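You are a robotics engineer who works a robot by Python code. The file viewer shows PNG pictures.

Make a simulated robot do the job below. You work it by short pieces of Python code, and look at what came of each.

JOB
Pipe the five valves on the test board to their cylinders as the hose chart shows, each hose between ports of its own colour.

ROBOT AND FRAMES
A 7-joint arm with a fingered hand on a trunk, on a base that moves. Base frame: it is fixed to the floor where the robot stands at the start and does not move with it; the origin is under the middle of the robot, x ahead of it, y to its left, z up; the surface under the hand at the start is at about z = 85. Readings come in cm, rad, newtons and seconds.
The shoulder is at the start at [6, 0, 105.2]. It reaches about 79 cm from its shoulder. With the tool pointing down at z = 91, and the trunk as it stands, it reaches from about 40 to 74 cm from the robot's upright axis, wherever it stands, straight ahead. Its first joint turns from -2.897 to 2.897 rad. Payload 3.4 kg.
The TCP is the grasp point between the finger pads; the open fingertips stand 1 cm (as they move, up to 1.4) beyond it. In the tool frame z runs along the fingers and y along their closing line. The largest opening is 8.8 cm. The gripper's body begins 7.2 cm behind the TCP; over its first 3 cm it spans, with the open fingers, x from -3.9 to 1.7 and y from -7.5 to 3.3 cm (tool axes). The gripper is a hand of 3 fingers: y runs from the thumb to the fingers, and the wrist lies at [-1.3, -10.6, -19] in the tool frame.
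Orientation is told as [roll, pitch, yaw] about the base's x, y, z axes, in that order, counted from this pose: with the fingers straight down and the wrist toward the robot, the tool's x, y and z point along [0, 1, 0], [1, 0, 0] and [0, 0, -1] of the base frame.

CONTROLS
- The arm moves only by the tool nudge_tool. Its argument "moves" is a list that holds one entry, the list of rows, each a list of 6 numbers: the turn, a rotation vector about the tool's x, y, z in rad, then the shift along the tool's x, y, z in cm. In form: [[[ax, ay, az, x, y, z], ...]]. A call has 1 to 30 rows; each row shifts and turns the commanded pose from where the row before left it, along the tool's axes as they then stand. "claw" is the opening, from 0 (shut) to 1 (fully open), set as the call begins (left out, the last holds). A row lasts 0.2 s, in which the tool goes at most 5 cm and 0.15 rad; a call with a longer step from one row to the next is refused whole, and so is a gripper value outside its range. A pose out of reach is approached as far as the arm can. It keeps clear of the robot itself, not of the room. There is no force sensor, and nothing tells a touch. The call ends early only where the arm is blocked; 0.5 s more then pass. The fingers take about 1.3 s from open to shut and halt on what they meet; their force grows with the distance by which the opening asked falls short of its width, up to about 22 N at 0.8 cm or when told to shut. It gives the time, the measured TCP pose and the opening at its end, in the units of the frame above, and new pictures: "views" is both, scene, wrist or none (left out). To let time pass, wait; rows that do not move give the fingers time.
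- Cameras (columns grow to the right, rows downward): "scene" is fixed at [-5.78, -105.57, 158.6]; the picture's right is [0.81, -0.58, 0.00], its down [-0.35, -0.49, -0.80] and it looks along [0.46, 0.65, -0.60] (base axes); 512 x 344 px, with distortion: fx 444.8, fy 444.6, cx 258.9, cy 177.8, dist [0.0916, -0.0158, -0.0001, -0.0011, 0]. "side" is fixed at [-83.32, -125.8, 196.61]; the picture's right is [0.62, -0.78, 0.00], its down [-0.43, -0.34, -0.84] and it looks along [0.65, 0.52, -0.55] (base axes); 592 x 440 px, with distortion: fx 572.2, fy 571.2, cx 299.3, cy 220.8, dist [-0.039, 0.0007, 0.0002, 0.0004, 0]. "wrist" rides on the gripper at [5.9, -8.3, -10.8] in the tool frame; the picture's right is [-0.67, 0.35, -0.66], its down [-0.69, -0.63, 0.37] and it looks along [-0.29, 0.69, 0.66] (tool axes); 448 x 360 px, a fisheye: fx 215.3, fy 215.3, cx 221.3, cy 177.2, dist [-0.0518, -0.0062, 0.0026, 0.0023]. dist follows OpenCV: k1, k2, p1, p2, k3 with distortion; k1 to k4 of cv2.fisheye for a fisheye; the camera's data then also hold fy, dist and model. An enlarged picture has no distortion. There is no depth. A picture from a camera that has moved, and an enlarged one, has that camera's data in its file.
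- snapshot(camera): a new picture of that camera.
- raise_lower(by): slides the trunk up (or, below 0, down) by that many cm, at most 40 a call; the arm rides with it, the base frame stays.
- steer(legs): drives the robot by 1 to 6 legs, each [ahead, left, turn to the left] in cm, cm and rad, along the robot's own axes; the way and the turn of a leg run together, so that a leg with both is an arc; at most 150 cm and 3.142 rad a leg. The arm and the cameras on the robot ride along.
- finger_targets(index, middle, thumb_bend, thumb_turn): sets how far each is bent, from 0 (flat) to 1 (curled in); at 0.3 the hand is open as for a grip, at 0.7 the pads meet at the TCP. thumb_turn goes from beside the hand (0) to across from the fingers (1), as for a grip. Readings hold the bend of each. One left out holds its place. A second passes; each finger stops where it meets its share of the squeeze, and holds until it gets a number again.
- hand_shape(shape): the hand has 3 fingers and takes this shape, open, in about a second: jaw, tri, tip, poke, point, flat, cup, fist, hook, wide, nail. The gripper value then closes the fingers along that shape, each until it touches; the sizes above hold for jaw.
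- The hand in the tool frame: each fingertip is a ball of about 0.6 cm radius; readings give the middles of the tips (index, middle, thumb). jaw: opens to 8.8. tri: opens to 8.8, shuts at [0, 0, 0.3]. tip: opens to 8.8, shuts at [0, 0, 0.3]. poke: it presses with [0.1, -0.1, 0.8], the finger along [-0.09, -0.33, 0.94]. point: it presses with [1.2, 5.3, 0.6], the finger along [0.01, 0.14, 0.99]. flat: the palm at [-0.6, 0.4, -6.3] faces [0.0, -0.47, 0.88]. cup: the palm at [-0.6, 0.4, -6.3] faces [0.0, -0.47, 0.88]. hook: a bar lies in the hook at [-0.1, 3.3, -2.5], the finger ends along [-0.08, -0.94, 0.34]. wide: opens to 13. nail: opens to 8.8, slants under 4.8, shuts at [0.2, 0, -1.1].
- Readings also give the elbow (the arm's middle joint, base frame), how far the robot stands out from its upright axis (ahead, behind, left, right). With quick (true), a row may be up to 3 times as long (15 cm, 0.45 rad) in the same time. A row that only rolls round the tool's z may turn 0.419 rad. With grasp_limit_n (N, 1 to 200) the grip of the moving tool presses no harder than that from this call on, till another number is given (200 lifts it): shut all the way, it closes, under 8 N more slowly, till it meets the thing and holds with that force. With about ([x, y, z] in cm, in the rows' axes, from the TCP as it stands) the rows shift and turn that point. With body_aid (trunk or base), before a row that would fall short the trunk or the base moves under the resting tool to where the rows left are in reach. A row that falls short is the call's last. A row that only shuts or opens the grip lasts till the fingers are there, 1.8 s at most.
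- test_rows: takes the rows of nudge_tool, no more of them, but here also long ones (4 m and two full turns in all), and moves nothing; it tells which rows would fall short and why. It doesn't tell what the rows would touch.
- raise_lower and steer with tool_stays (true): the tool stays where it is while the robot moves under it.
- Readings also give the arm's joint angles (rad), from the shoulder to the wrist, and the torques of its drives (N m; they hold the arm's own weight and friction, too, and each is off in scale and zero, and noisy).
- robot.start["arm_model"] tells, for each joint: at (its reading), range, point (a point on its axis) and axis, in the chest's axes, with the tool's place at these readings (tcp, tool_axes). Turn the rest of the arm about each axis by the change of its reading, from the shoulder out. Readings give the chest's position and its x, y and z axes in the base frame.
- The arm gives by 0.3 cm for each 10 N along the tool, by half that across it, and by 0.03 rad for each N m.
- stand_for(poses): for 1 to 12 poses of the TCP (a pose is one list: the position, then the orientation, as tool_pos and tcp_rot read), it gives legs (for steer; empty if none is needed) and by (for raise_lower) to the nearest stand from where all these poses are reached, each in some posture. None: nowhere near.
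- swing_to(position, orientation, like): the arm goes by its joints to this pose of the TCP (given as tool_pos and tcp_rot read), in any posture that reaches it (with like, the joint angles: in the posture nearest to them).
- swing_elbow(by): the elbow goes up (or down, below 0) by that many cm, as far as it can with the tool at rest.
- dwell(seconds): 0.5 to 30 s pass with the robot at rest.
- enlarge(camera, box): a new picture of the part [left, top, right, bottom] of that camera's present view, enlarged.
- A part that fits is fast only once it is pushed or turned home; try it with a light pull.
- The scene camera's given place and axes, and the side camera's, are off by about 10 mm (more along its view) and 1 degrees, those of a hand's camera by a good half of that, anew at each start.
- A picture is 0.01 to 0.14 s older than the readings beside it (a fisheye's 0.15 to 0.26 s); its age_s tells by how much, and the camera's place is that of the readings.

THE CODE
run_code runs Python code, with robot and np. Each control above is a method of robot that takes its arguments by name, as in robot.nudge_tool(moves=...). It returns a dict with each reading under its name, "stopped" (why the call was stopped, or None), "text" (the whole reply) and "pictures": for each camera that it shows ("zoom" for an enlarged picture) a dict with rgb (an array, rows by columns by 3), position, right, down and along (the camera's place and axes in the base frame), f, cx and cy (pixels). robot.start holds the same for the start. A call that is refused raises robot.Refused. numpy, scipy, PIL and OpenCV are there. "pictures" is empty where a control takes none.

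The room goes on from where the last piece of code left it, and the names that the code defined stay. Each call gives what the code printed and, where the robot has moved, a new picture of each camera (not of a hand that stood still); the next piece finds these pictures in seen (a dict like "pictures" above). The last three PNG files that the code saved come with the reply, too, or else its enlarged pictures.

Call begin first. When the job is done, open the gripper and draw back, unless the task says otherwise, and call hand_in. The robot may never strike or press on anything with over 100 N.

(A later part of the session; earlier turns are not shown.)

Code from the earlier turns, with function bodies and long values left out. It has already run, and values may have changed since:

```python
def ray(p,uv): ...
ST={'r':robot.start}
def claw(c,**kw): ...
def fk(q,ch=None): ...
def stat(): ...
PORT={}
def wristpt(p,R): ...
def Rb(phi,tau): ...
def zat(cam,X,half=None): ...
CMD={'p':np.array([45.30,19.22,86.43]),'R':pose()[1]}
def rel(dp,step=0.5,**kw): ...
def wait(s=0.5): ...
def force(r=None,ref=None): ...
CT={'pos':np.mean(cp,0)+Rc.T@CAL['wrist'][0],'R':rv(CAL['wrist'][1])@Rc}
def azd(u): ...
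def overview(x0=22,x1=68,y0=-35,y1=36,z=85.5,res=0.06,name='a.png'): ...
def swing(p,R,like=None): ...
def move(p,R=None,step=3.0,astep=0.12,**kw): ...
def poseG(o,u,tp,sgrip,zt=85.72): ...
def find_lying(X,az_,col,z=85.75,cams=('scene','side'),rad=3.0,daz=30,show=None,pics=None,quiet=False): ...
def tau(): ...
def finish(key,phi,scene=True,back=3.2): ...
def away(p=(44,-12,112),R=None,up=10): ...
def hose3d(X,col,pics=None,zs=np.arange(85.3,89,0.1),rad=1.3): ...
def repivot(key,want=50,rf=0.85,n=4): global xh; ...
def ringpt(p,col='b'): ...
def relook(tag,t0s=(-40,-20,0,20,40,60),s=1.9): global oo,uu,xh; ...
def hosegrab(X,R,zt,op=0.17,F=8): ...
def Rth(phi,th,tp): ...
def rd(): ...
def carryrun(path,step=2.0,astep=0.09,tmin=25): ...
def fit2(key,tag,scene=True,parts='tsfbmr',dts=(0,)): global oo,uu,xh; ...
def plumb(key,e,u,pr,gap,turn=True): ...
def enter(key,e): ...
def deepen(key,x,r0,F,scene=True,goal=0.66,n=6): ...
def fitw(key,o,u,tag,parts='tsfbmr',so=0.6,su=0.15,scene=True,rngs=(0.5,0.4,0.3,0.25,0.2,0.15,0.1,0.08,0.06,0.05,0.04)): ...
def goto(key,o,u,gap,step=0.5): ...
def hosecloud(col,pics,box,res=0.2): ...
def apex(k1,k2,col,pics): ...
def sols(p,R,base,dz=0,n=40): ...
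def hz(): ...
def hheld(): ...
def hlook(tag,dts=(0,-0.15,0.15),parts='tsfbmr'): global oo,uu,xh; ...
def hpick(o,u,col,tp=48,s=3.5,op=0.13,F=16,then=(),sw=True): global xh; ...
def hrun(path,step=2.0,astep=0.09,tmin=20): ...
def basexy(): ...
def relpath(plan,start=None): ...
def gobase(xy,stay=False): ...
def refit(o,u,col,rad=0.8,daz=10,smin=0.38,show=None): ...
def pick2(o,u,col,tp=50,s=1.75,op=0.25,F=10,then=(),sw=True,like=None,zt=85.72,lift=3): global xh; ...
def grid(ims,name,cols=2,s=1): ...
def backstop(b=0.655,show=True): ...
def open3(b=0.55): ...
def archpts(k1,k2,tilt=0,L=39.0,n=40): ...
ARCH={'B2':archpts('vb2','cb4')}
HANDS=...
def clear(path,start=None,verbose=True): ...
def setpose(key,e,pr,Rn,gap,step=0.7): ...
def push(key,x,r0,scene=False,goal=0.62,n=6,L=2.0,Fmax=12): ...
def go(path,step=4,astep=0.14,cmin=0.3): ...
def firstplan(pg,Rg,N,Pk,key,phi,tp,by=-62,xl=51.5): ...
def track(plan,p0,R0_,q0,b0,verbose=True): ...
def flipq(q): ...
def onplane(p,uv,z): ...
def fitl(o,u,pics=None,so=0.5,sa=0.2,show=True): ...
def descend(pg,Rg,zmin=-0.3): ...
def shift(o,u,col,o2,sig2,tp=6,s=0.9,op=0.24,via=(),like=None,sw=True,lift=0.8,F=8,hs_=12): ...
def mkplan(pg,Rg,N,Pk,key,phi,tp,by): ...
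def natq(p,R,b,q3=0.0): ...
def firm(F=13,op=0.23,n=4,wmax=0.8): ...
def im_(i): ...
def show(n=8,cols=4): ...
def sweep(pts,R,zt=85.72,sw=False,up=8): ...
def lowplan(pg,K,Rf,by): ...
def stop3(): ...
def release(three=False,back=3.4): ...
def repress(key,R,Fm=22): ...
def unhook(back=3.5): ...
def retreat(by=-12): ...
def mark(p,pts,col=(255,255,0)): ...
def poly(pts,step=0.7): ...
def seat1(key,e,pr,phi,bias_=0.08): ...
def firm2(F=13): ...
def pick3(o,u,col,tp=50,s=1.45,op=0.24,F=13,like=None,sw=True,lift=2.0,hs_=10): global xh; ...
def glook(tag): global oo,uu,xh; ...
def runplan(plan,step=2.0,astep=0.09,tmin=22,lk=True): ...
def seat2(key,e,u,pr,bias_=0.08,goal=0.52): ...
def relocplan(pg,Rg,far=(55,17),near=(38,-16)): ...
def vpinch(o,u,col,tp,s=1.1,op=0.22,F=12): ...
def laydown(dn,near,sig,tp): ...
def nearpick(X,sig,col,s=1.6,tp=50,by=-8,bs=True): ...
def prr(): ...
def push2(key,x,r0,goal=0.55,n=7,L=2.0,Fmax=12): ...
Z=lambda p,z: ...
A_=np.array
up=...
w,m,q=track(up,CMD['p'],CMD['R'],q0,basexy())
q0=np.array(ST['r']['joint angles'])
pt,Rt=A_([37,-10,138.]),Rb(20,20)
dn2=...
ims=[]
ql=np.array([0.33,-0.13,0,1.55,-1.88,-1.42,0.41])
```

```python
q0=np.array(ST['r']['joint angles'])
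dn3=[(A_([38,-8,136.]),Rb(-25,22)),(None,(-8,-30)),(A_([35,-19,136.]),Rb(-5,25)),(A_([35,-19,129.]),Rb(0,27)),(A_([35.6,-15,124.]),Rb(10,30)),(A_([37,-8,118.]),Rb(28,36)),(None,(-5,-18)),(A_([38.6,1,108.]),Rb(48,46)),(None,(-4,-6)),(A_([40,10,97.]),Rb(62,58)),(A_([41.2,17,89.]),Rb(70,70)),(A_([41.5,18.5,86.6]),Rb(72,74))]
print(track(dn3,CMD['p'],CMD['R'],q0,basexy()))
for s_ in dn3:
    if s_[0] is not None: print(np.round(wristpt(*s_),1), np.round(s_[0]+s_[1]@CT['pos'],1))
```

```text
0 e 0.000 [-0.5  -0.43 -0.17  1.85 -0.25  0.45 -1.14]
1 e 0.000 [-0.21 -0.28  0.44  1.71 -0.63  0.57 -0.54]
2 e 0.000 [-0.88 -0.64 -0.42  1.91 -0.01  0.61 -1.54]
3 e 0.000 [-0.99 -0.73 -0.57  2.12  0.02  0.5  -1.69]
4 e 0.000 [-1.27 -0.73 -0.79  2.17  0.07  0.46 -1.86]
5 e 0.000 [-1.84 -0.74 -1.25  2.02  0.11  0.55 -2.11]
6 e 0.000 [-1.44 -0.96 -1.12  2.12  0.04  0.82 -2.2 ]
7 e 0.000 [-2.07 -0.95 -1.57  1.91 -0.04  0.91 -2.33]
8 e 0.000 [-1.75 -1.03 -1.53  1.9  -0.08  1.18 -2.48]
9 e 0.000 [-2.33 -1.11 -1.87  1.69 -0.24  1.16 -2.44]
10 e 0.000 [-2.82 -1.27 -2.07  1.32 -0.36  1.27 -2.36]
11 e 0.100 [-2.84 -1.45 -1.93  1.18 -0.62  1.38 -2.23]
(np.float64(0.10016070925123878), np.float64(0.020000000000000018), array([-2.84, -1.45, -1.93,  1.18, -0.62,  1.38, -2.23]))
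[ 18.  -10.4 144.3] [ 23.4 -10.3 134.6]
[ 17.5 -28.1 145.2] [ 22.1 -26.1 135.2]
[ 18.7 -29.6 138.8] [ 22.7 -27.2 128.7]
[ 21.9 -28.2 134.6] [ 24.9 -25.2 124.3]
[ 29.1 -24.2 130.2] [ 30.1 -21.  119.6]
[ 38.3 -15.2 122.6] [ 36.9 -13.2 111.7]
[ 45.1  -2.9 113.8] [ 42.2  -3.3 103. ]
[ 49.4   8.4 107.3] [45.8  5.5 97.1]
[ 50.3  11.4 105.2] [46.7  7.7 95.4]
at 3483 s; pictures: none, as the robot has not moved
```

```python
dn3=[(None,(-20,-14)),(A_([38,-8,136.]),Rb(-25,22)),(None,(-23,-20)),(A_([35,-19,136.]),Rb(-5,25)),(A_([35,-19,129.]),Rb(0,27)),(A_([35.6,-15,124.]),Rb(10,30)),(A_([37,-8,118.]),Rb(28,36)),(None,(-15,-18)),(A_([38.6,1,108.]),Rb(48,46)),(None,(-5,-6)),(A_([40,10,97.]),Rb(62,58)),(A_([41.2,17,89.]),Rb(70,70)),(A_([41.5,18.5,86.6]),Rb(72,74))]
print(track(dn3,CMD['p'],CMD['R'],q0,basexy()))
```

```text
0 e 0.000 [-0.12  0.12  0.28  1.35 -0.72  0.5  -0.64]
1 e 0.000 [ 0.05 -0.08  0.15  1.55  0.37  0.43 -1.71]
2 e 0.000 [-0.03  0.09  0.25  1.37 -0.09  0.42 -1.26]
3 e 0.000 [ 0.35  0.06  0.12  1.36  1.02  0.96 -2.42]
4 e 0.000 [ 0.38  0.09  0.12  1.54  1.15  0.99 -2.66]
5 e 0.000 [ 0.35  0.2   0.16  1.54  1.16  1.06 -2.77]
6 e 0.000 [ 0.24  0.48  0.21  1.3   1.02  1.22 -2.77]
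7 e 0.000 [ 0.35  0.18  0.2   1.71  1.11  1.26 -2.93]
8 e 0.000 [ 0.13  0.6   0.27  1.39  0.85  1.31 -2.88]
9 e 0.034 [ 1.14  0.46  1.06  1.86  0.56  1.31 -2.98]
10 e 0.000 [ 0.56  0.81  0.85  1.64  0.22  1.18 -2.78]
11 e 0.000 [ 0.12  1.1   0.69  1.25  0.04  1.27 -2.59]
12 e 0.000 [ 0.    1.2   0.64  1.09 -0.01  1.33 -2.54]
(np.float64(0.034020756881821185), np.float64(0.020000000000000018), array([ 0.  ,  1.2 ,  0.64,  1.09, -0.01,  1.33, -2.54]))
at 3483 s; pictures: none, as the robot has not moved
```

```python
ims=[]
dn3=[(None,(-20,-16)),(A_([38,-8,136.]),Rb(-25,22)),(None,(-22,-24)),(A_([35,-19,136.]),Rb(-10,25))]
print(runplan(dn3,step=2.0,lk=False)); wait(3); stat()
ims.append(zat('scene',np.array([38,-18,100.]),90)); ims.append(zat('side',np.array([38,-18,105.]),90)); ims.append(hz()); show()
```

```text
base [-19.94, -15.44, -0.013] None
base [-21.54, -24.34, -0.014] None
True
t 3494.3 p [35.0, -19.16, 135.96] rot [-1.13, 0.003, 1.394] w 0.83 q [0.271, -0.04, 0.201, 1.47, 0.878, 0.764, -2.231] el [-13.46, -24.22, 137.46] base [-21.54, -24.33, -0.014] tr [-58.7, 0.3]
at 3494 s; pictures: scene, wrist, side, a.png
```

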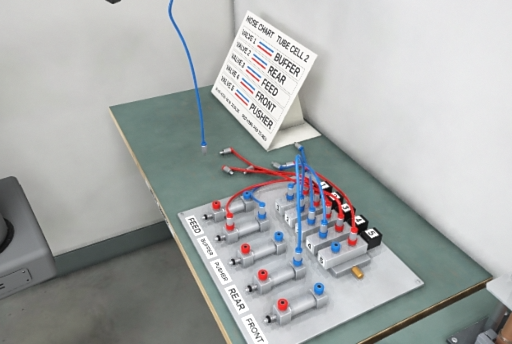

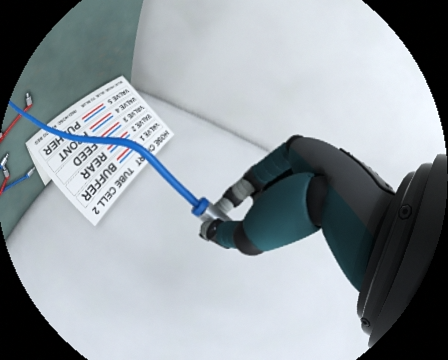

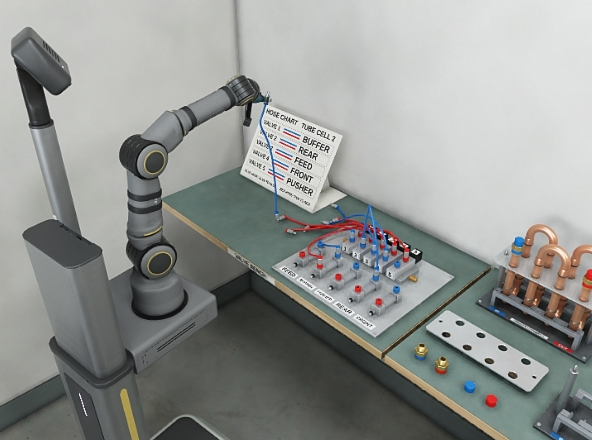

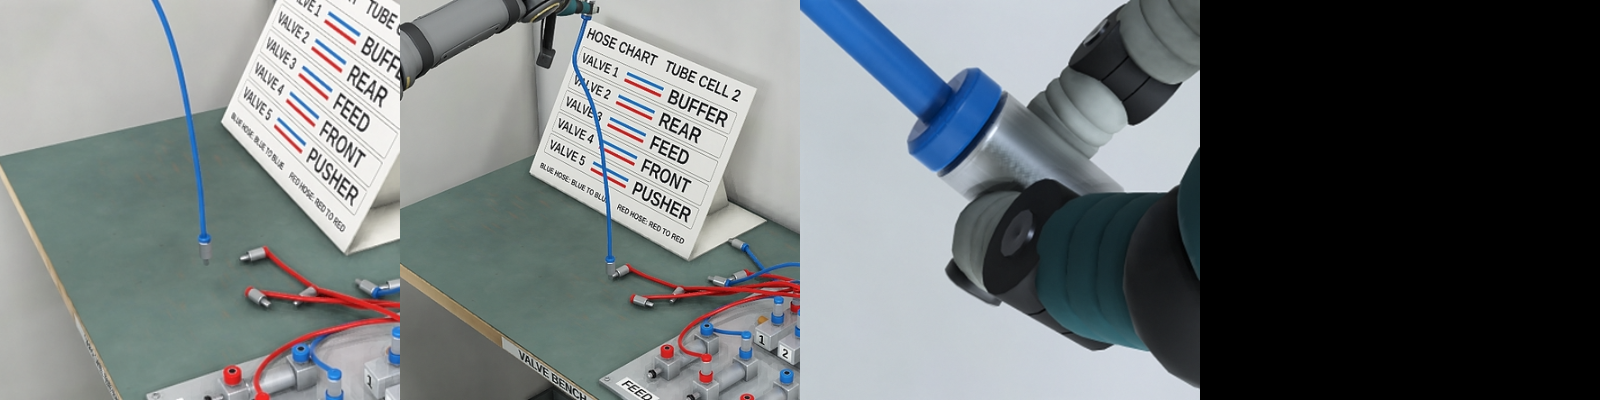

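```python
def tri2(ps,uvs):
    M=np.zeros((3,3)); b=np.zeros(3)
    for p,uv in zip(ps,uvs):
        d=ray(p,np.array(uv,float)); d=d/np.linalg.norm(d); Q=np.eye(3)-np.outer(d,d); M+=Q; b+=Q@p['position']
    return np.linalg.solve(M,b)
print(tri2([seen['scene'],seen['side']],[(204,149),(277,219)]))
ims=[]
dn4=[(A_([33,-20,133.]),Rb(-10,25)),(A_([33,-20,128.]),Rb(-8,27)),(A_([34,-17,123.5]),Rb(5,30)),(A_([35.5,-10,117.5]),Rb(22,38)),(None,(-15,-22)),(A_([37.5,-1,107.5]),Rb(42,48)),(None,(-5,-12)),(A_([39.5,8,97.]),Rb(58,60)),(None,(-4,-6)),(A_([41,15,89.5]),Rb(68,72))]
w,m,q=track(dn4,CMD['p'],CMD['R'],np.array(ST['r']['joint angles']),basexy()); print(w,m)
if w<0.02:
    for k,s_ in enumerate(dn4):
        if not runplan([s_],step=2.0,lk=False): print('stop',k); break
        if k==1: wait(1.5)
        if k in (1,2,3,5,7,9): ims.append(zat('scene',np.array([38,-5,95.]),80))
        T_=np.array(ST['r']['fingertips'])
        if T_[0,1]-T_[2,1]<1.4: print('lost',k); break
    stat(); show()
```

```text
[ 38.22 -19.51  93.46]
0 e 0.000 [ 0.28 -0.14  0.16  1.68  1.03  0.74 -2.41]
1 e 0.000 [ 0.27 -0.12  0.14  1.81  1.15  0.73 -2.58]
2 e 0.000 [ 0.25  0.03  0.13  1.76  1.21  0.9  -2.76]
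3 e 0.000 [ 0.16  0.32  0.19  1.53  1.07  1.06 -2.74]
4 e 0.000 [ 0.24  0.07  0.17  1.83  1.14  1.11 -2.85]
5 e 0.000 [ 0.06  0.53  0.24  1.49  0.9   1.17 -2.81]
6 e 0.080 [ 0.61  0.19  0.51  1.99  0.89  1.28 -2.98]
7 e 0.047 [ 0.3   0.7   0.62  1.65  0.45  1.12 -2.78]
8 e 0.000 [ 0.44  0.64  0.6   1.73  0.44  1.19 -2.9 ]
9 e 0.000 [ 0.05  0.98  0.49  1.34  0.22  1.26 -2.66]
0.08036625769961972 0.020000000000000018
at 3494 s; pictures: none, as the robot has not moved
```

```python
ims=[]
dn4=[(A_([33,-20,133.]),Rb(-10,25)),(A_([33,-20,128.]),Rb(-8,27)),(A_([34,-17,123.5]),Rb(2,30)),(A_([35.5,-10,117.5]),Rb(18,38)),(None,(-17,-24)),(A_([37.5,-1,107.5]),Rb(36,48)),(None,(-9,-20)),(A_([39.5,8,97.]),Rb(52,60)),(None,(-4,-10)),(A_([41,15,89.5]),Rb(66,72))]
w,m,q=track(dn4,CMD['p'],CMD['R'],np.array(ST['r']['joint angles']),basexy()); print(w,m)
if w<0.02:
    for k,s_ in enumerate(dn4):
        if not runplan([s_],step=2.0,lk=False): print('stop',k); break
        if k==1: wait(1.5)
        if k in (1,2,3,5,7,9): ims.append(zat('scene',np.array([38,-5,95.]),80))
        T_=np.array(ST['r']['fingertips'])
        if T_[0,1]-T_[2,1]<1.4: print('lost',k); break
    stat(); show()
```

```text
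0 e 0.000 [ 0.28 -0.14  0.16  1.68  1.03  0.74 -2.41]
1 e 0.000 [ 0.27 -0.12  0.14  1.81  1.15  0.73 -2.58]
2 e 0.000 [ 0.24  0.01  0.14  1.79  1.21  0.84 -2.74]
3 e 0.000 [ 0.16  0.28  0.2   1.58  1.08  0.98 -2.71]
4 e 0.000 [ 0.19  0.11  0.2   1.8   1.14  0.99 -2.78]
5 e 0.000 [ 0.01  0.55  0.25  1.45  0.91  1.06 -2.71]
6 e 0.000 [ 0.14  0.25  0.26  1.89  1.02  1.07 -2.9 ]
7 e 0.000 [-0.14  0.77  0.26  1.39  0.71  1.12 -2.7 ]
8 e 0.000 [ 0.07  0.53  0.24  1.79  0.75  1.15 -2.95]
9 e 0.000 [-0.22  0.95  0.2   1.28  0.5   1.27 -2.72]
1.655859527384925e-05 0.04883949333361759
base [-17.28, -23.81, -0.008] None
base [-9.38, -20.13, -0.012] None
base [-3.65, -9.58, -0.009] None
t 3514.1 p [41.08, 14.87, 89.44] rot [-0.307, 0.001, 2.72] w 0.83 q [-0.192, 0.93, 0.237, 1.323, 0.473, 1.25, -2.704] el [24.74, -5.22, 124.22] base [-3.66, -9.6, -0.009] tr [-58.7, 0.3]
at 3514 s; pictures: scene, wrist, side, a.png
```

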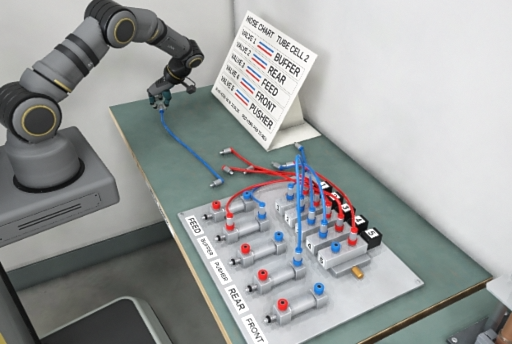

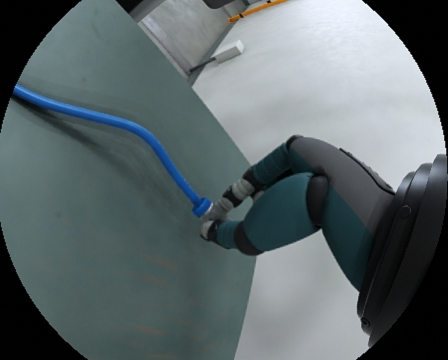

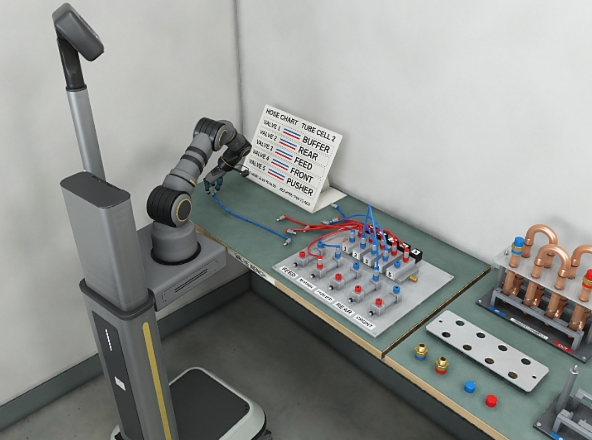

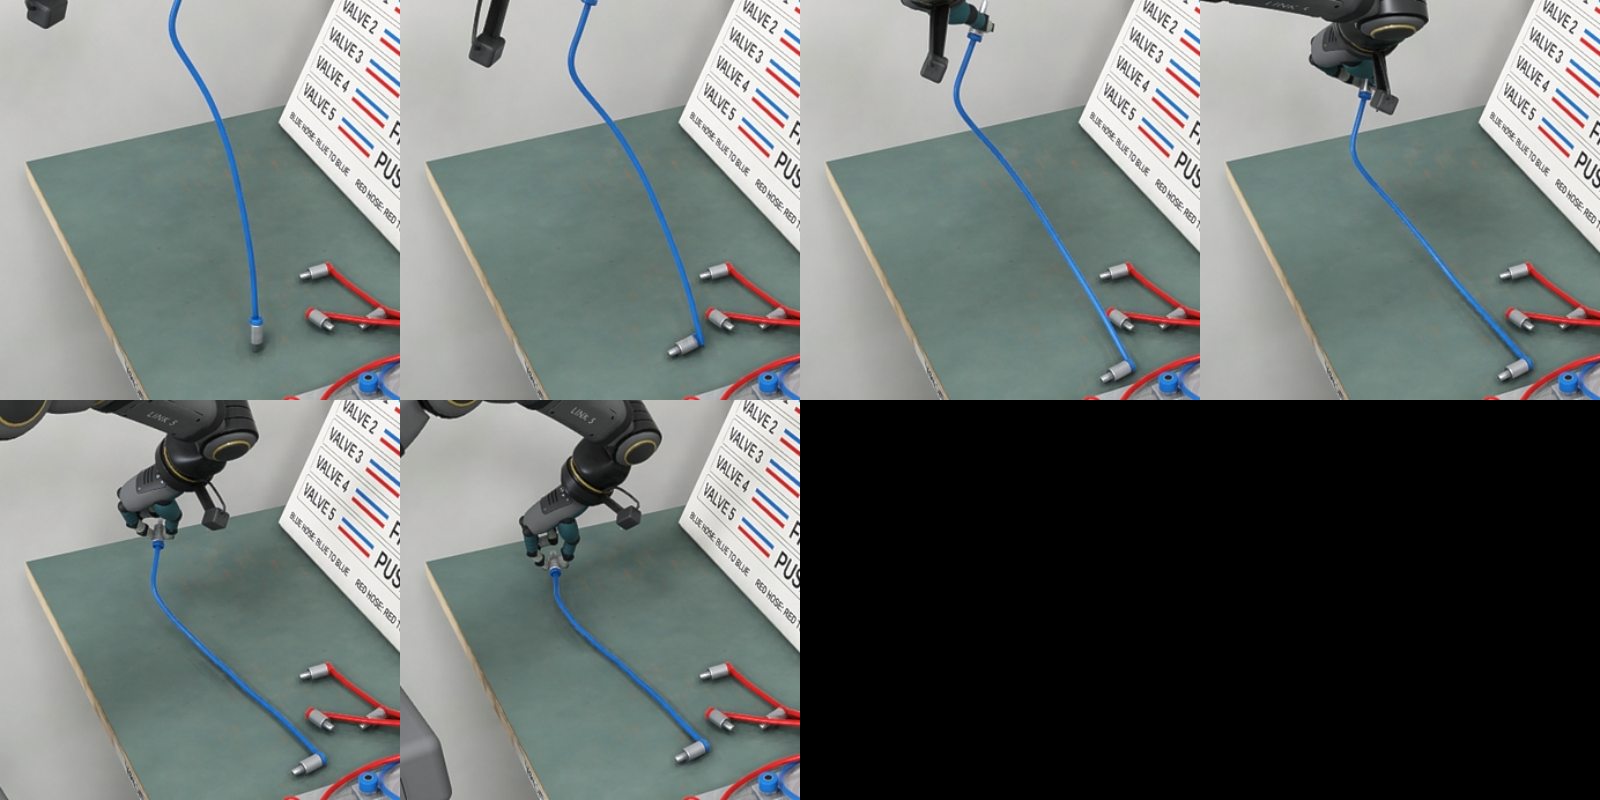

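```python
ims=[]
runplan([(None,(-4,-3)),(A_([42,21,89.]),Rb(68,78))],step=1.5,lk=False); wait()
r0=move([42,21,87.3],Rb(68,80),step=0.8)
for z in (86.9,86.6,86.35):
    r=move([42,21,z],step=0.3); f=force(r,r0); print(z,np.round(f,1))
    if f[2]>3: break
ims.append(hz()); claw(0.28); rel([0,0,10],step=2); wait(); stat()
ims.append(zat('scene',np.array([38,-5,90.]),80)); show()
```

```text
base [-3.89, -3.37, -0.007] None
86.9 [ 0.1  0.5 -1. ]
86.6 [-0.1 -0.2 -0. ]
86.35 [-0.1 -0.2 -0.5]
t 3527.6 p [41.97, 21.08, 96.29] rot [-0.173, 0.004, 2.755] w 2.42 q [-0.239, 0.918, 0.239, 1.082, 0.363, 1.527, -2.484] el [23.97, 2.49, 124.68] base [-3.89, -3.38, -0.007] tr [-58.7, 0.3]
at 3528 s; pictures: scene, wrist, side, a.png
```

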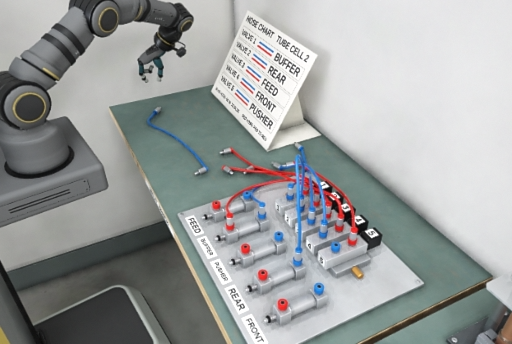

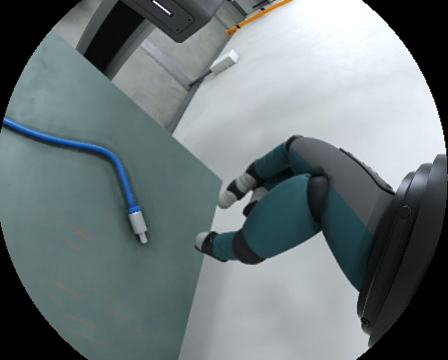

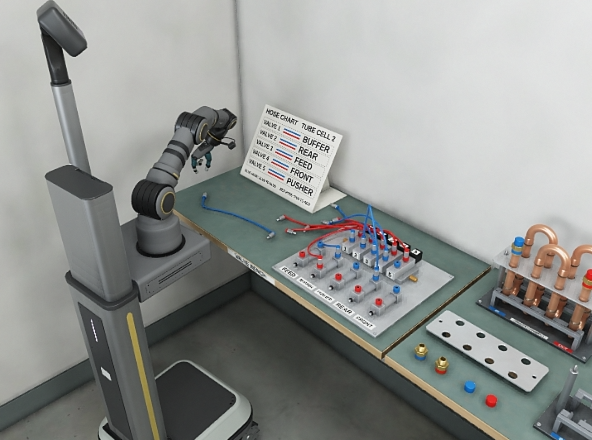

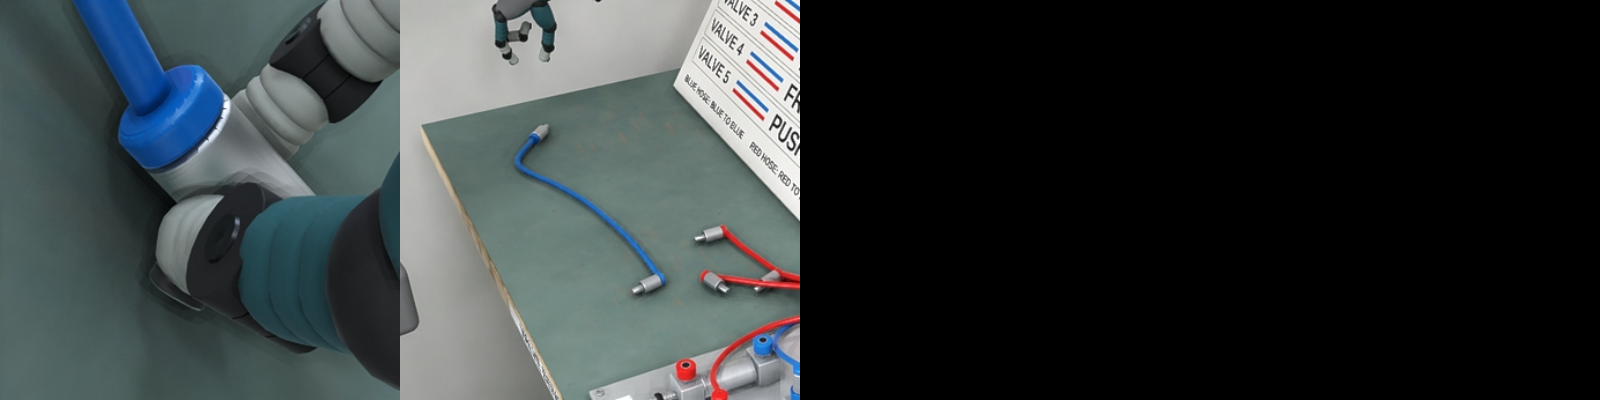

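```python
overview(22,72,-45,28,res=0.07)
print({k:(len(v),np.round(np.max(v,0),1).tolist()) for k,v in ARCH.items()})
```

```text
{'B2': (40, [45.4, -49.2, 109.2]), 'R1': (37, [48.3, -38.0, 98.2]), 'R5': (12, [50.5, -48.0, 94.8]), 'B3': (57, [66.5, -24.0, 96.5]), 'R3': (55, [58.0, -31.0, 94.5]), 'B4': (58, [56.0, -28.0, 100.0])}
at 3528 s; pictures: a.png
```

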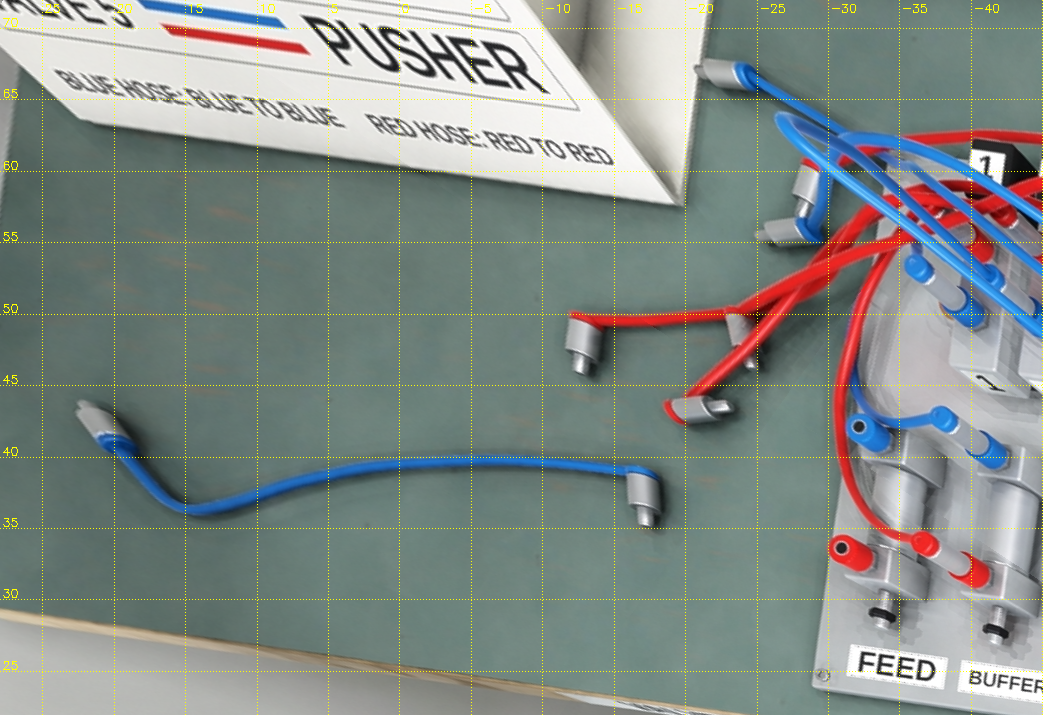

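```python
ims=[]
move([40,10,106.],Rb(50,70),step=4)
X=A_([37.3,-17.1,85.75]); o,u=find_lying(X,187,'b',rad=1.2,daz=14,pics=[zat('scene',X),zat('side',X)],show=ims); print(o,azd(u))
for tp in (50,56):
    pg,Rg=poseG(o,u,tp,1.45,85.70); print(np.round(wristpt(pg,Rg),1),np.round(pg+Rg@CT['pos'],1))
    clear([(pg,Rg)],start=(pg+[0,0,10],Rg))
    for b in [(-4,-20),(-4,-30),(-6,-40)]:
        print(b,[np.round(x,2).tolist() for x in natq(pg,Rg,b,0.2)])
print(HANDS); stat(); show()
```

```text
plug [ 36.21 -17.4   85.75] az 184.6 scores 3.0 0.45
[ 36.21 -17.4   85.75] -175.4194010168628
[ 54.1 -26.6  97.1] [ 43.1 -25.1  97.3]
clear [(0, 4.3, 'wrist', 'B4')]
(-4, -20) [[0.21, 1.36, 0.2, 0.89, 0.33, 1.78, -1.51], [0.21, 1.36, 0.2, 0.89, -2.81, -1.79, 1.63]]
(-4, -30) [[0.02, 1.35, 0.2, 0.92, 0.47, 1.68, -1.4], [0.02, 1.35, 0.2, 0.92, -2.67, -1.68, 1.74]]
(-6, -40) [[-0.23, 1.69, 0.2, 0.24, 0.61, 1.85, -1.11], [-0.23, 1.69, 0.2, 0.24, -2.53, -1.85, 2.03]]
[ 55.2 -26.5  95.4] [ 44.2 -25.   96.7]
clear [(0, 2.9, 'wrist', 'B4')]
(-4, -20) [[0.19, 1.49, 0.2, 0.7, 0.34, 1.93, -1.42], [0.19, 1.49, 0.2, 0.7, -2.8, -1.93, 1.72]]
(-4, -30) [[0.0, 1.47, 0.2, 0.74, 0.49, 1.82, -1.3], [0.0, 1.47, 0.2, 0.74, -2.66, -1.82, 1.84]]
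(-6, -40) []
[('cam', [5.9, -8.3, -10.8], 2.3), ('brk', [4.5, -8.8, -13.5], 1.3), ('brk', [2.5, -9, -16], 1.5), ('wrist', [-1.3, -10.6, -19], 4.8), ('body', [-1.2, -6.5, -14], 3.8), ('body', [-1.1, -3.5, -10], 3.2), ('body', [-1.1, 0.3, -8.5], 2.9), ('knk', [-0.3, 3.4, -6.5], 1.6), ('idx', [0, 4.2, -3.5], 1.1), ('idx', [0, 2.6, -1.3], 0.8), ('thb', [0, -4.2, -6], 1.6), ('thb', [0, -3.4, -3], 1.0), ('tips', [0, 0, 0], 1.6)]
t 3529.1 p [40.02, 10.04, 105.98] rot [-0.349, -0.001, 2.441] w 2.42 q [0.077, 0.396, 0.18, 1.613, 0.606, 1.454, -2.639] el [15.11, -3.81, 134.15] base [-3.89, -3.38, -0.007] tr [-58.7, 0.3]
at 3529 s; pictures: scene, wrist, side, a.png
```

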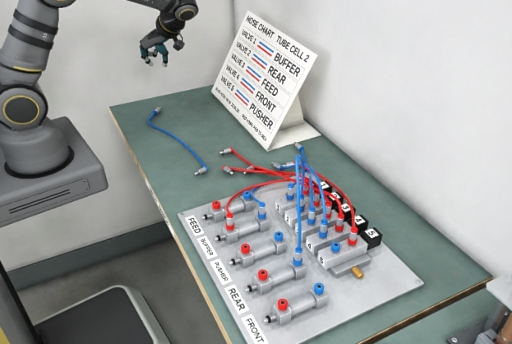

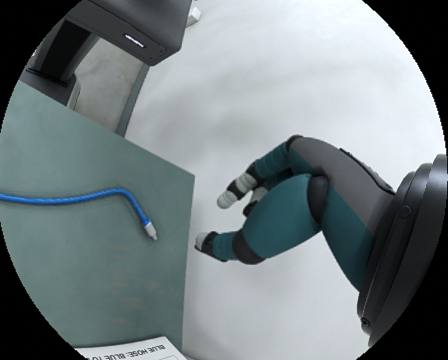

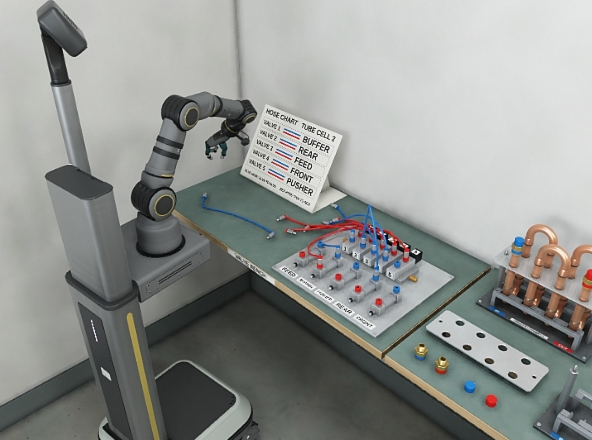

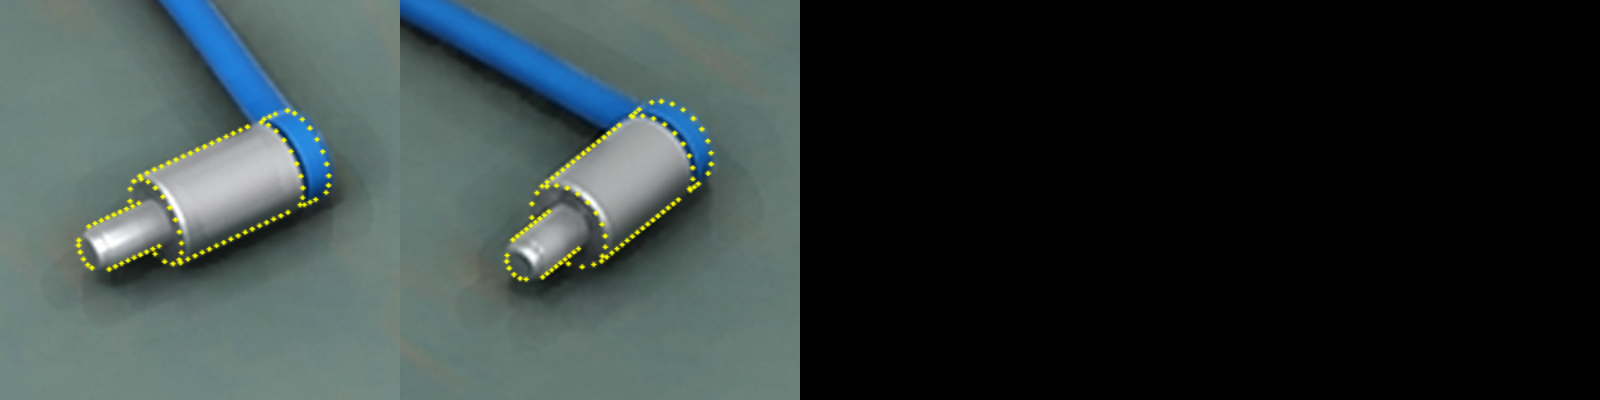

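```python
ims=[]
pg,Rg=poseG(o,u,50,1.45,85.70)
plan=[(A_([38,-2,106.]),Rb(25,80)),(None,(-3.8,-24)),(A_([37,-15,104.]),Rb(10,100)),(pg+[0,0,11],Rg)]
w,m,q=track(plan+[(pg,Rg)],CMD['p'],CMD['R'],np.array(ST['r']['joint angles']),basexy()); clear(plan)
if w<0.02:
    claw(0.24)
    print(runplan(plan,step=4,astep=0.14,lk=False))
    print(pick3(o,u,'b',tp=50,s=1.45,sw=False,lift=2)); stat(); show()
```

```text
0 e 0.000 [ 0.24  0.27  0.02  1.76  0.59  1.46 -2.47]
1 e 0.000 [-0.11  0.3   0.23  1.73  0.67  1.14 -2.05]
2 e 0.000 [ 0.06  0.36  0.07  1.72  0.59  1.4  -1.9 ]
3 e 0.000 [ 0.05  1.03  0.02  1.11  0.56  1.87 -1.47]
4 e 0.000 [ 0.04  1.32  0.01  0.95  0.55  1.76 -1.55]
clear [(0, 34.5, 'cam', 'R1'), (2, 25.4, 'thb', 'R1'), (3, 13.2, 'wrist', 'B4')]
base [-4.16, -24.09, -0.011] None
True
  refit [ 35.93 -17.5 ] az -175.1 sc 0.58
  touch [(0.06, 1.5), (-0.02, 4.1)] tips [85.74 85.84]
  light 0.34 firm 0.23 [[-0.03, 1.09, 0.32], [0.03, -1.03, 0.27]]
lift h,s [-0.17  1.95] tau,psi [63.  8.] sc 0.32 w 0.23 axis [-0.97  0.05 -0.22]
False
t 3551.7 p [37.6, -17.36, 87.77] rot [0.87, 0.001, 1.654] w 0.23 q [0.054, 1.236, 0.026, 1.035, 0.534, 1.758, -1.541] el [27.48, -25.84, 116.15] base [-4.16, -24.07, -0.011] tr [-58.7, 0.3]
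at 3552 s; pictures: scene, wrist, side, a.png
```

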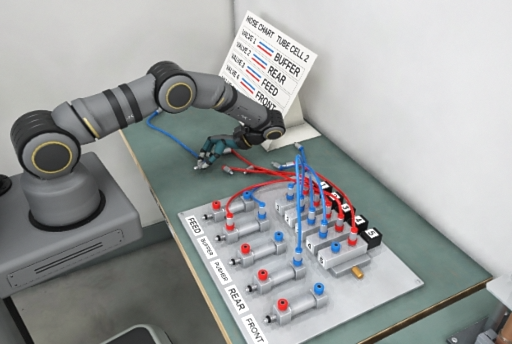

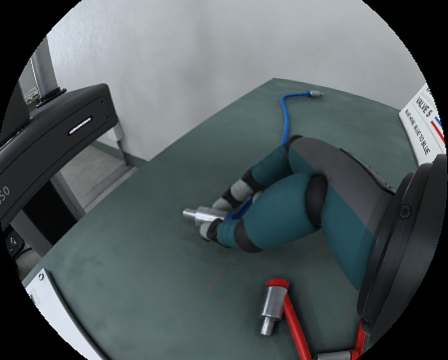

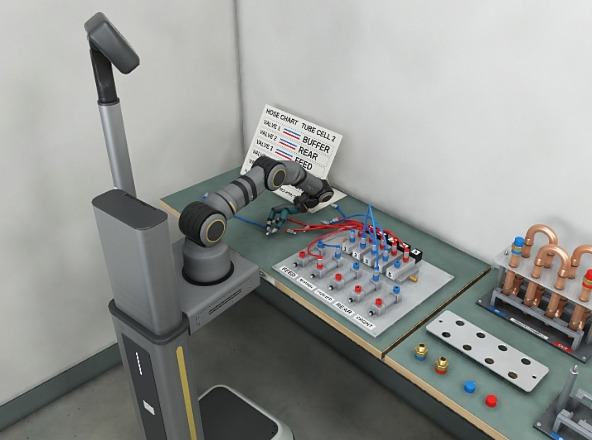

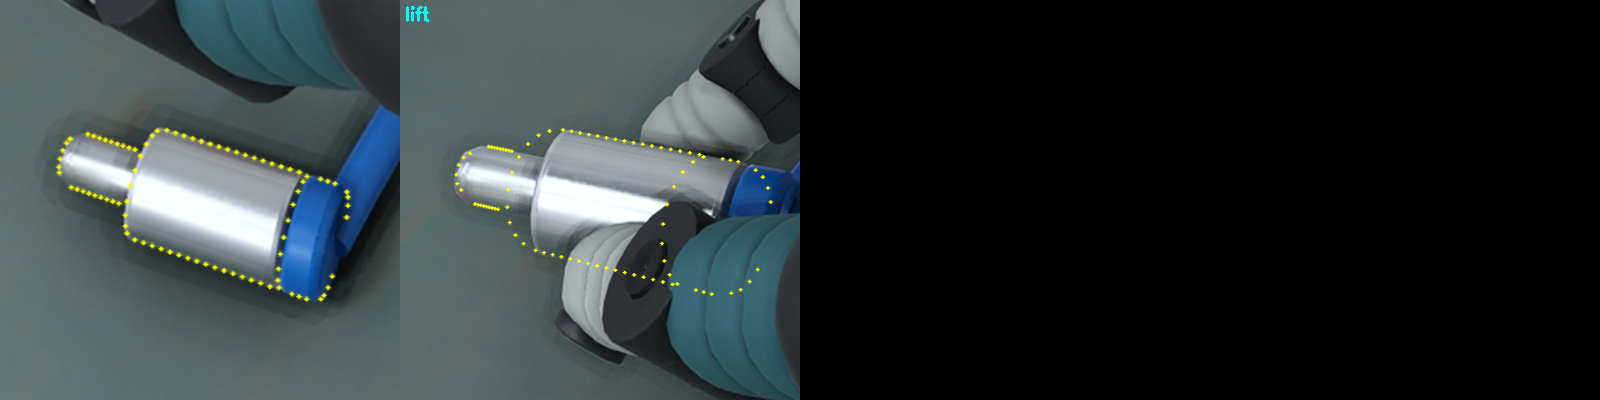

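```python
ims=[]
print(glook('re'))
show()
```

```text
re h,s [-0.37  1.63] tau,psi [51. -1.] sc 0.44 w 0.23
0.43567822750152785
at 3552 s; pictures: a.png
```

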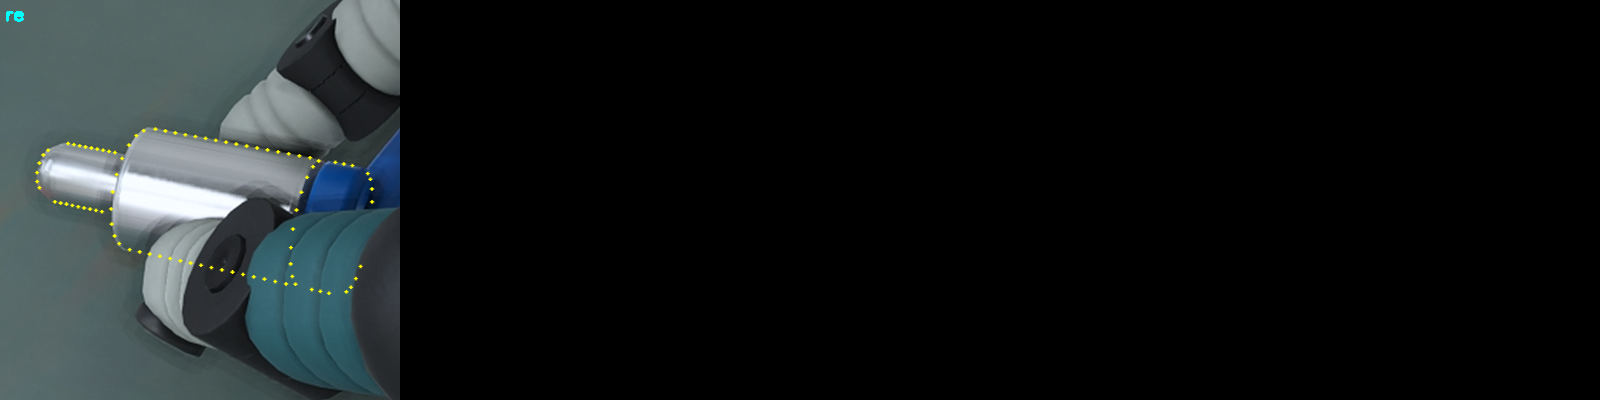

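```python
ims=[]
lift=[(A_([38,-14,96.]),Rb(5,115)),(A_([38.5,-8,106.]),Rb(5,85)),(None,(-12,-16)),(A_([39,-3,118.]),Rb(5,62)),(A_([39,-4,128.]),Rb(5,52)),(A_([38,-10,135.]),Rb(5,51))]
lay=[(A_([38,-12,126.]),Rb(5,51)),(None,(-12,-30)),(A_([37.5,-22,119.]),Rb(3,51)),(A_([36,-36,109.]),Rb(0,51)),(None,(-14,-52)),(A_([36,-47,101.]),Rb(-5,51)),(A_([36.5,-52.3,97.]),Rb(-5,51))]
w,m,q=track(lift+lay,CMD['p'],CMD['R'],np.array(ST['r']['joint angles']),basexy()); clear(lift+lay)
if w<0.02:
    for k,s_ in enumerate(lift):
        if not runplan([s_],step=2.2,astep=0.1,lk=False): print('stop',k); break
        if s_[0] is not None and k in (1,4,5):
            wait(); sc=glook('w%d'%k)
            if k>1: ims.append(zat('scene',np.array([38,-5,105.]),90))
            if tau()<30 or sc<0.28: print('pivot'); break
    stat(); show()
```

```text
0 e 0.000 [ 0.04  0.69  0.07  1.54  0.58  1.41 -1.73]
1 e 0.000 [-0.01  0.18  0.16  1.86  0.71  1.08 -1.87]
2 e 0.000 [ 0.1   0.46  0.07  1.48  0.65  1.29 -1.95]
3 e 0.000 [ 0.06  0.13  0.13  1.59  0.74  1.09 -2.01]
4 e 0.000 [ 0.09  0.04  0.12  1.42  0.75  1.18 -1.98]
5 e 0.000 [ 0.18  0.11  0.04  1.12  0.79  1.46 -1.95]
6 e 0.000 [ 0.22  0.01  0.01  1.53  0.86  1.29 -2.23]
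7 e 0.000 [ 0.02 -0.    0.22  1.54  0.71  1.   -1.91]
8 e 0.000 [ 0.15 -0.06  0.06  1.83  0.91  1.02 -2.31]
9 e 0.000 [ 0.35  0.11 -0.14  1.97  1.04  1.13 -2.82]
10 e 0.000 [ 0.    0.04  0.18  2.05  1.12  0.6  -2.47]
11 e 0.002 [ 0.18  0.17  0.05  2.19  1.4   0.68 -2.98]
12 e 0.108 [ 1.11  0.5   0.9   2.13  1.05  0.48 -2.98]
clear [(0, 6.6, 'wrist', 'B4'), (1, 20.1, 'wrist', 'B4'), (3, 31.6, 'tips', 'B4'), (4, 42.1, 'tips', 'B4'), (5, 45.6, 'cam', 'B2'), (6, 38.8, 'cam', 'B2'), (8, 28.4, 'cam', 'B2'), (9, 14.5, 'thb', 'B2'), (11, 7.3, 'body', 'B2'), (12, 3.4, 'body', 'B2')]
at 3552 s; pictures: none, as the robot has not moved
```

```python
lay=[(A_([38,-12,126.]),Rb(5,51)),(None,(-14,-34)),(A_([37.5,-22,119.]),Rb(3,51)),(A_([36,-36,109.]),Rb(0,51)),(None,(-20,-62)),(A_([36,-47,101.]),Rb(-5,51)),(A_([36.5,-52.3,97.]),Rb(-5,51))]
w,m,q=track(lift+lay,CMD['p'],CMD['R'],np.array(ST['r']['joint angles']),basexy())
if w<0.02:
    for k,s_ in enumerate(lift):
        if not runplan([s_],step=2.2,astep=0.1,lk=False): print('stop',k); break
        if s_[0] is not None and k in (1,4,5):
            wait(); sc=glook('w%d'%k)
            if k>1: ims.append(zat('scene',np.array([38,-5,105.]),90))
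            if tau()<30 or sc<0.28: print('pivot'); break
    stat(); show()
```

```text
0 e 0.000 [ 0.04  0.69  0.07  1.54  0.58  1.41 -1.73]
1 e 0.000 [-0.01  0.18  0.16  1.86  0.71  1.08 -1.87]
2 e 0.000 [ 0.1   0.46  0.07  1.48  0.65  1.29 -1.95]
3 e 0.000 [ 0.06  0.13  0.13  1.59  0.74  1.09 -2.01]
4 e 0.000 [ 0.09  0.04  0.12  1.42  0.75  1.18 -1.98]
5 e 0.000 [ 0.18  0.11  0.04  1.12  0.79  1.46 -1.95]
6 e 0.000 [ 0.22  0.01  0.01  1.53  0.86  1.29 -2.23]
7 e 0.000 [-0.06  0.12  0.26  1.41  0.6   0.94 -1.79]
8 e 0.000 [ 0.1   0.01  0.14  1.75  0.87  0.93 -2.22]
9 e 0.000 [ 0.31  0.11 -0.05  1.97  1.06  1.02 -2.75]
10 e 0.000 [-0.23  0.35  0.19  1.66  0.83  0.45 -2.07]
11 e 0.000 [ 0.15  0.38  0.34  1.92  1.32  0.4  -2.75]
12 e 0.015 [ 0.29  0.49  0.35  1.93  1.41  0.47 -2.98]
w1 h,s [-0.35  1.62] tau,psi [51.  0.] sc 0.48 w 0.21
base [-11.79, -15.97, -0.011] None
w4 h,s [-0.21  1.54] tau,psi [48.  2.] sc 0.46 w 0.21
w5 h,s [-0.24  1.55] tau,psi [47.  1.] sc 0.50 w 0.21
t 3565.4 p [37.8, -10.0, 134.97] rot [-0.674, 0.002, 1.658] w 0.21 q [0.222, 0.115, 0.08, 1.103, 0.778, 1.468, -1.941] el [0.4, -17.15, 136.61] base [-11.77, -15.99, -0.011] tr [-58.5, 0.5]
at 3566 s; pictures: scene, wrist, side, a.png
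```

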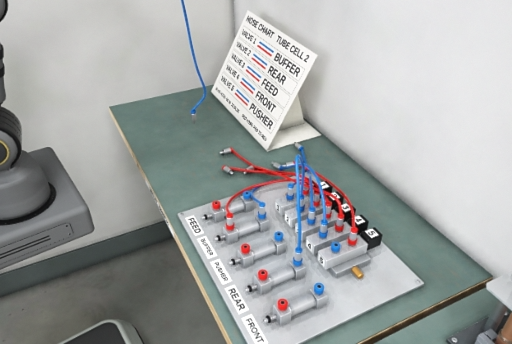

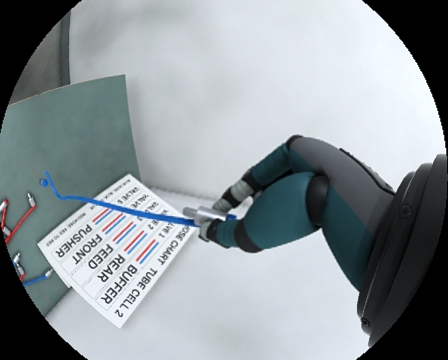

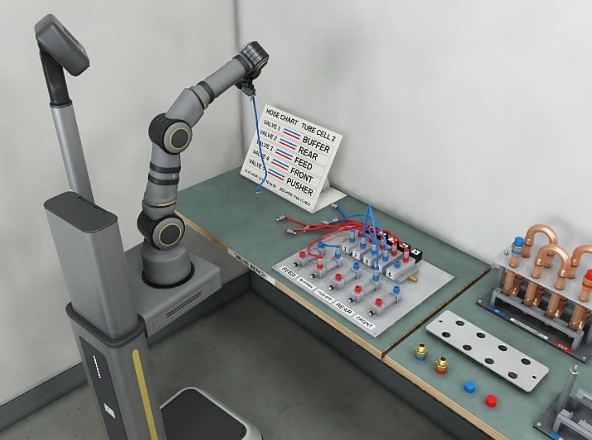

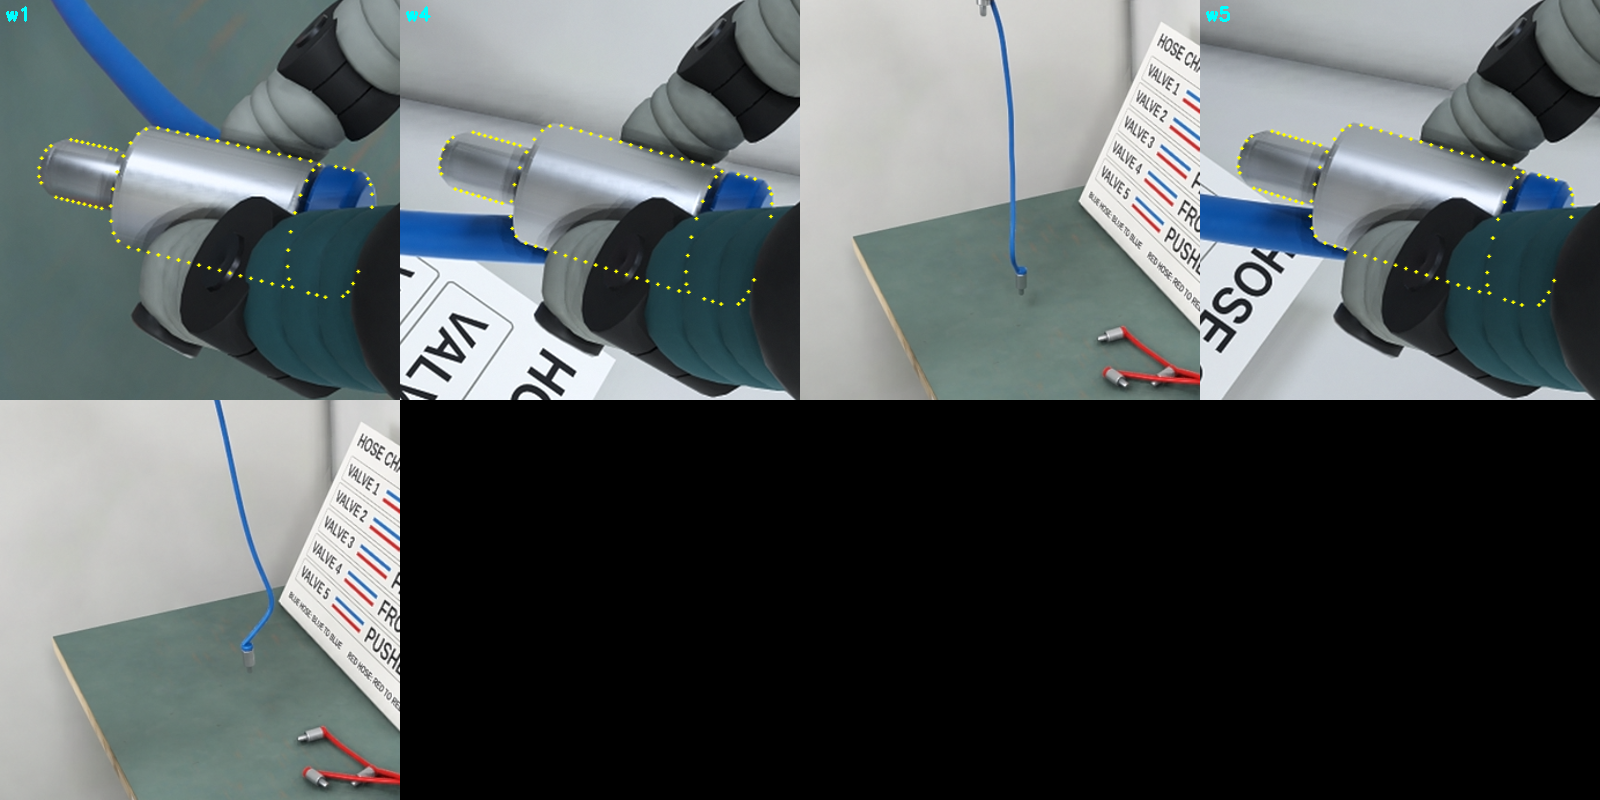

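```python
ims=[]
lay=[(A_([37,-13,134.]),Rb(5,49)),(A_([36.5,-14,125.]),Rb(5,48)),(None,(-14,-34)),(A_([36.5,-23,118.]),Rb(3,48)),(A_([36,-36,109.]),Rb(0,48)),(None,(-17,-66)),(A_([36,-47,101.]),Rb(-5,48)),(A_([36.5,-52.3,97.]),Rb(-5,48))]
w,m,q=track(lay,CMD['p'],CMD['R'],np.array(ST['r']['joint angles']),basexy()); clear(lay)
if w<0.03:
    for k,s_ in enumerate(lay):
        if not runplan([s_],step=2.0,astep=0.1,lk=False): print('stop',k); break
        if k==0: wait(2)
        if s_[0] is not None and k in (3,4,6,7):
            wait(); sc=glook('w%d'%k); ims.append(zat('scene',np.array([38,-30,98.]),90))
            if tau()<30 or sc<0.28: print('pivot'); break
    stat(); show()
```

```text
0 e 0.000 [ 0.28  0.04  0.04  1.24  0.84  1.46 -2.08]
1 e 0.000 [ 0.3  -0.06  0.02  1.66  0.91  1.28 -2.36]
2 e 0.000 [ 0.06  0.01  0.32  1.58  0.72  0.88 -1.94]
3 e 0.000 [ 0.18 -0.04  0.18  1.86  0.96  0.89 -2.35]
4 e 0.000 [ 0.36  0.1  -0.    2.    1.11  1.   -2.83]
5 e 0.000 [-0.29  0.31  0.26  1.74  0.79  0.29 -2.01]
6 e 0.106 [ 0.15  0.33  0.47  2.04  1.69  0.28 -2.98]
7 e 0.118 [-1.13  0.77 -1.15  2.08  2.06  1.03 -2.98]
clear [(0, 43.0, 'cam', 'B2'), (1, 37.1, 'cam', 'B2'), (3, 27.5, 'cam', 'B2'), (4, 14.6, 'thb', 'B2'), (6, 7.5, 'tips', 'B2'), (7, 3.6, 'thb', 'B2')]
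at 3566 s; pictures: none, as the robot has not moved
```

```python
def scanb(p,R,bs,q3=0.2):
    for b in bs:
        qs=natq(p,R,b,q3); print(b,[np.round(x,2).tolist() for x in qs])
scanb(PORT['cb3']+[0,0,3],Rb(-5,48),[(-30,-64),(-33,-55),(-25,-50),(-15,-40),(-10,-66),(-20,-80)])
```

```text
(-30, -64) [[0.09, 0.87, 0.2, 1.4, 1.28, 0.47, -2.83], [0.09, 0.87, 0.2, 1.4, -1.86, -0.47, 0.31]]
(-33, -55) [[0.24, 1.0, 0.2, 1.16, 1.04, 0.65, -2.69], [0.24, 1.0, 0.2, 1.16, -2.1, -0.65, 0.45]]
(-25, -50) [[0.42, 0.76, 0.2, 1.6, -1.88, -0.69, 0.1]]
(-15, -40) [[0.75, 0.62, 0.2, 1.86, -1.95, -0.88, -0.11]]
(-10, -66) [[0.04, 0.33, 0.2, 2.36, -0.95, -0.56, -0.57], [0.04, 0.33, 0.2, 2.36, 2.2, 0.56, 2.57]]
(-20, -80) [[-0.29, 0.68, 0.2, 1.74, -0.85, -0.24, -0.44], [-0.29, 0.68, 0.2, 1.74, 2.29, 0.24, 2.7]]
at 3566 s; pictures: none, as the robot has not moved
```

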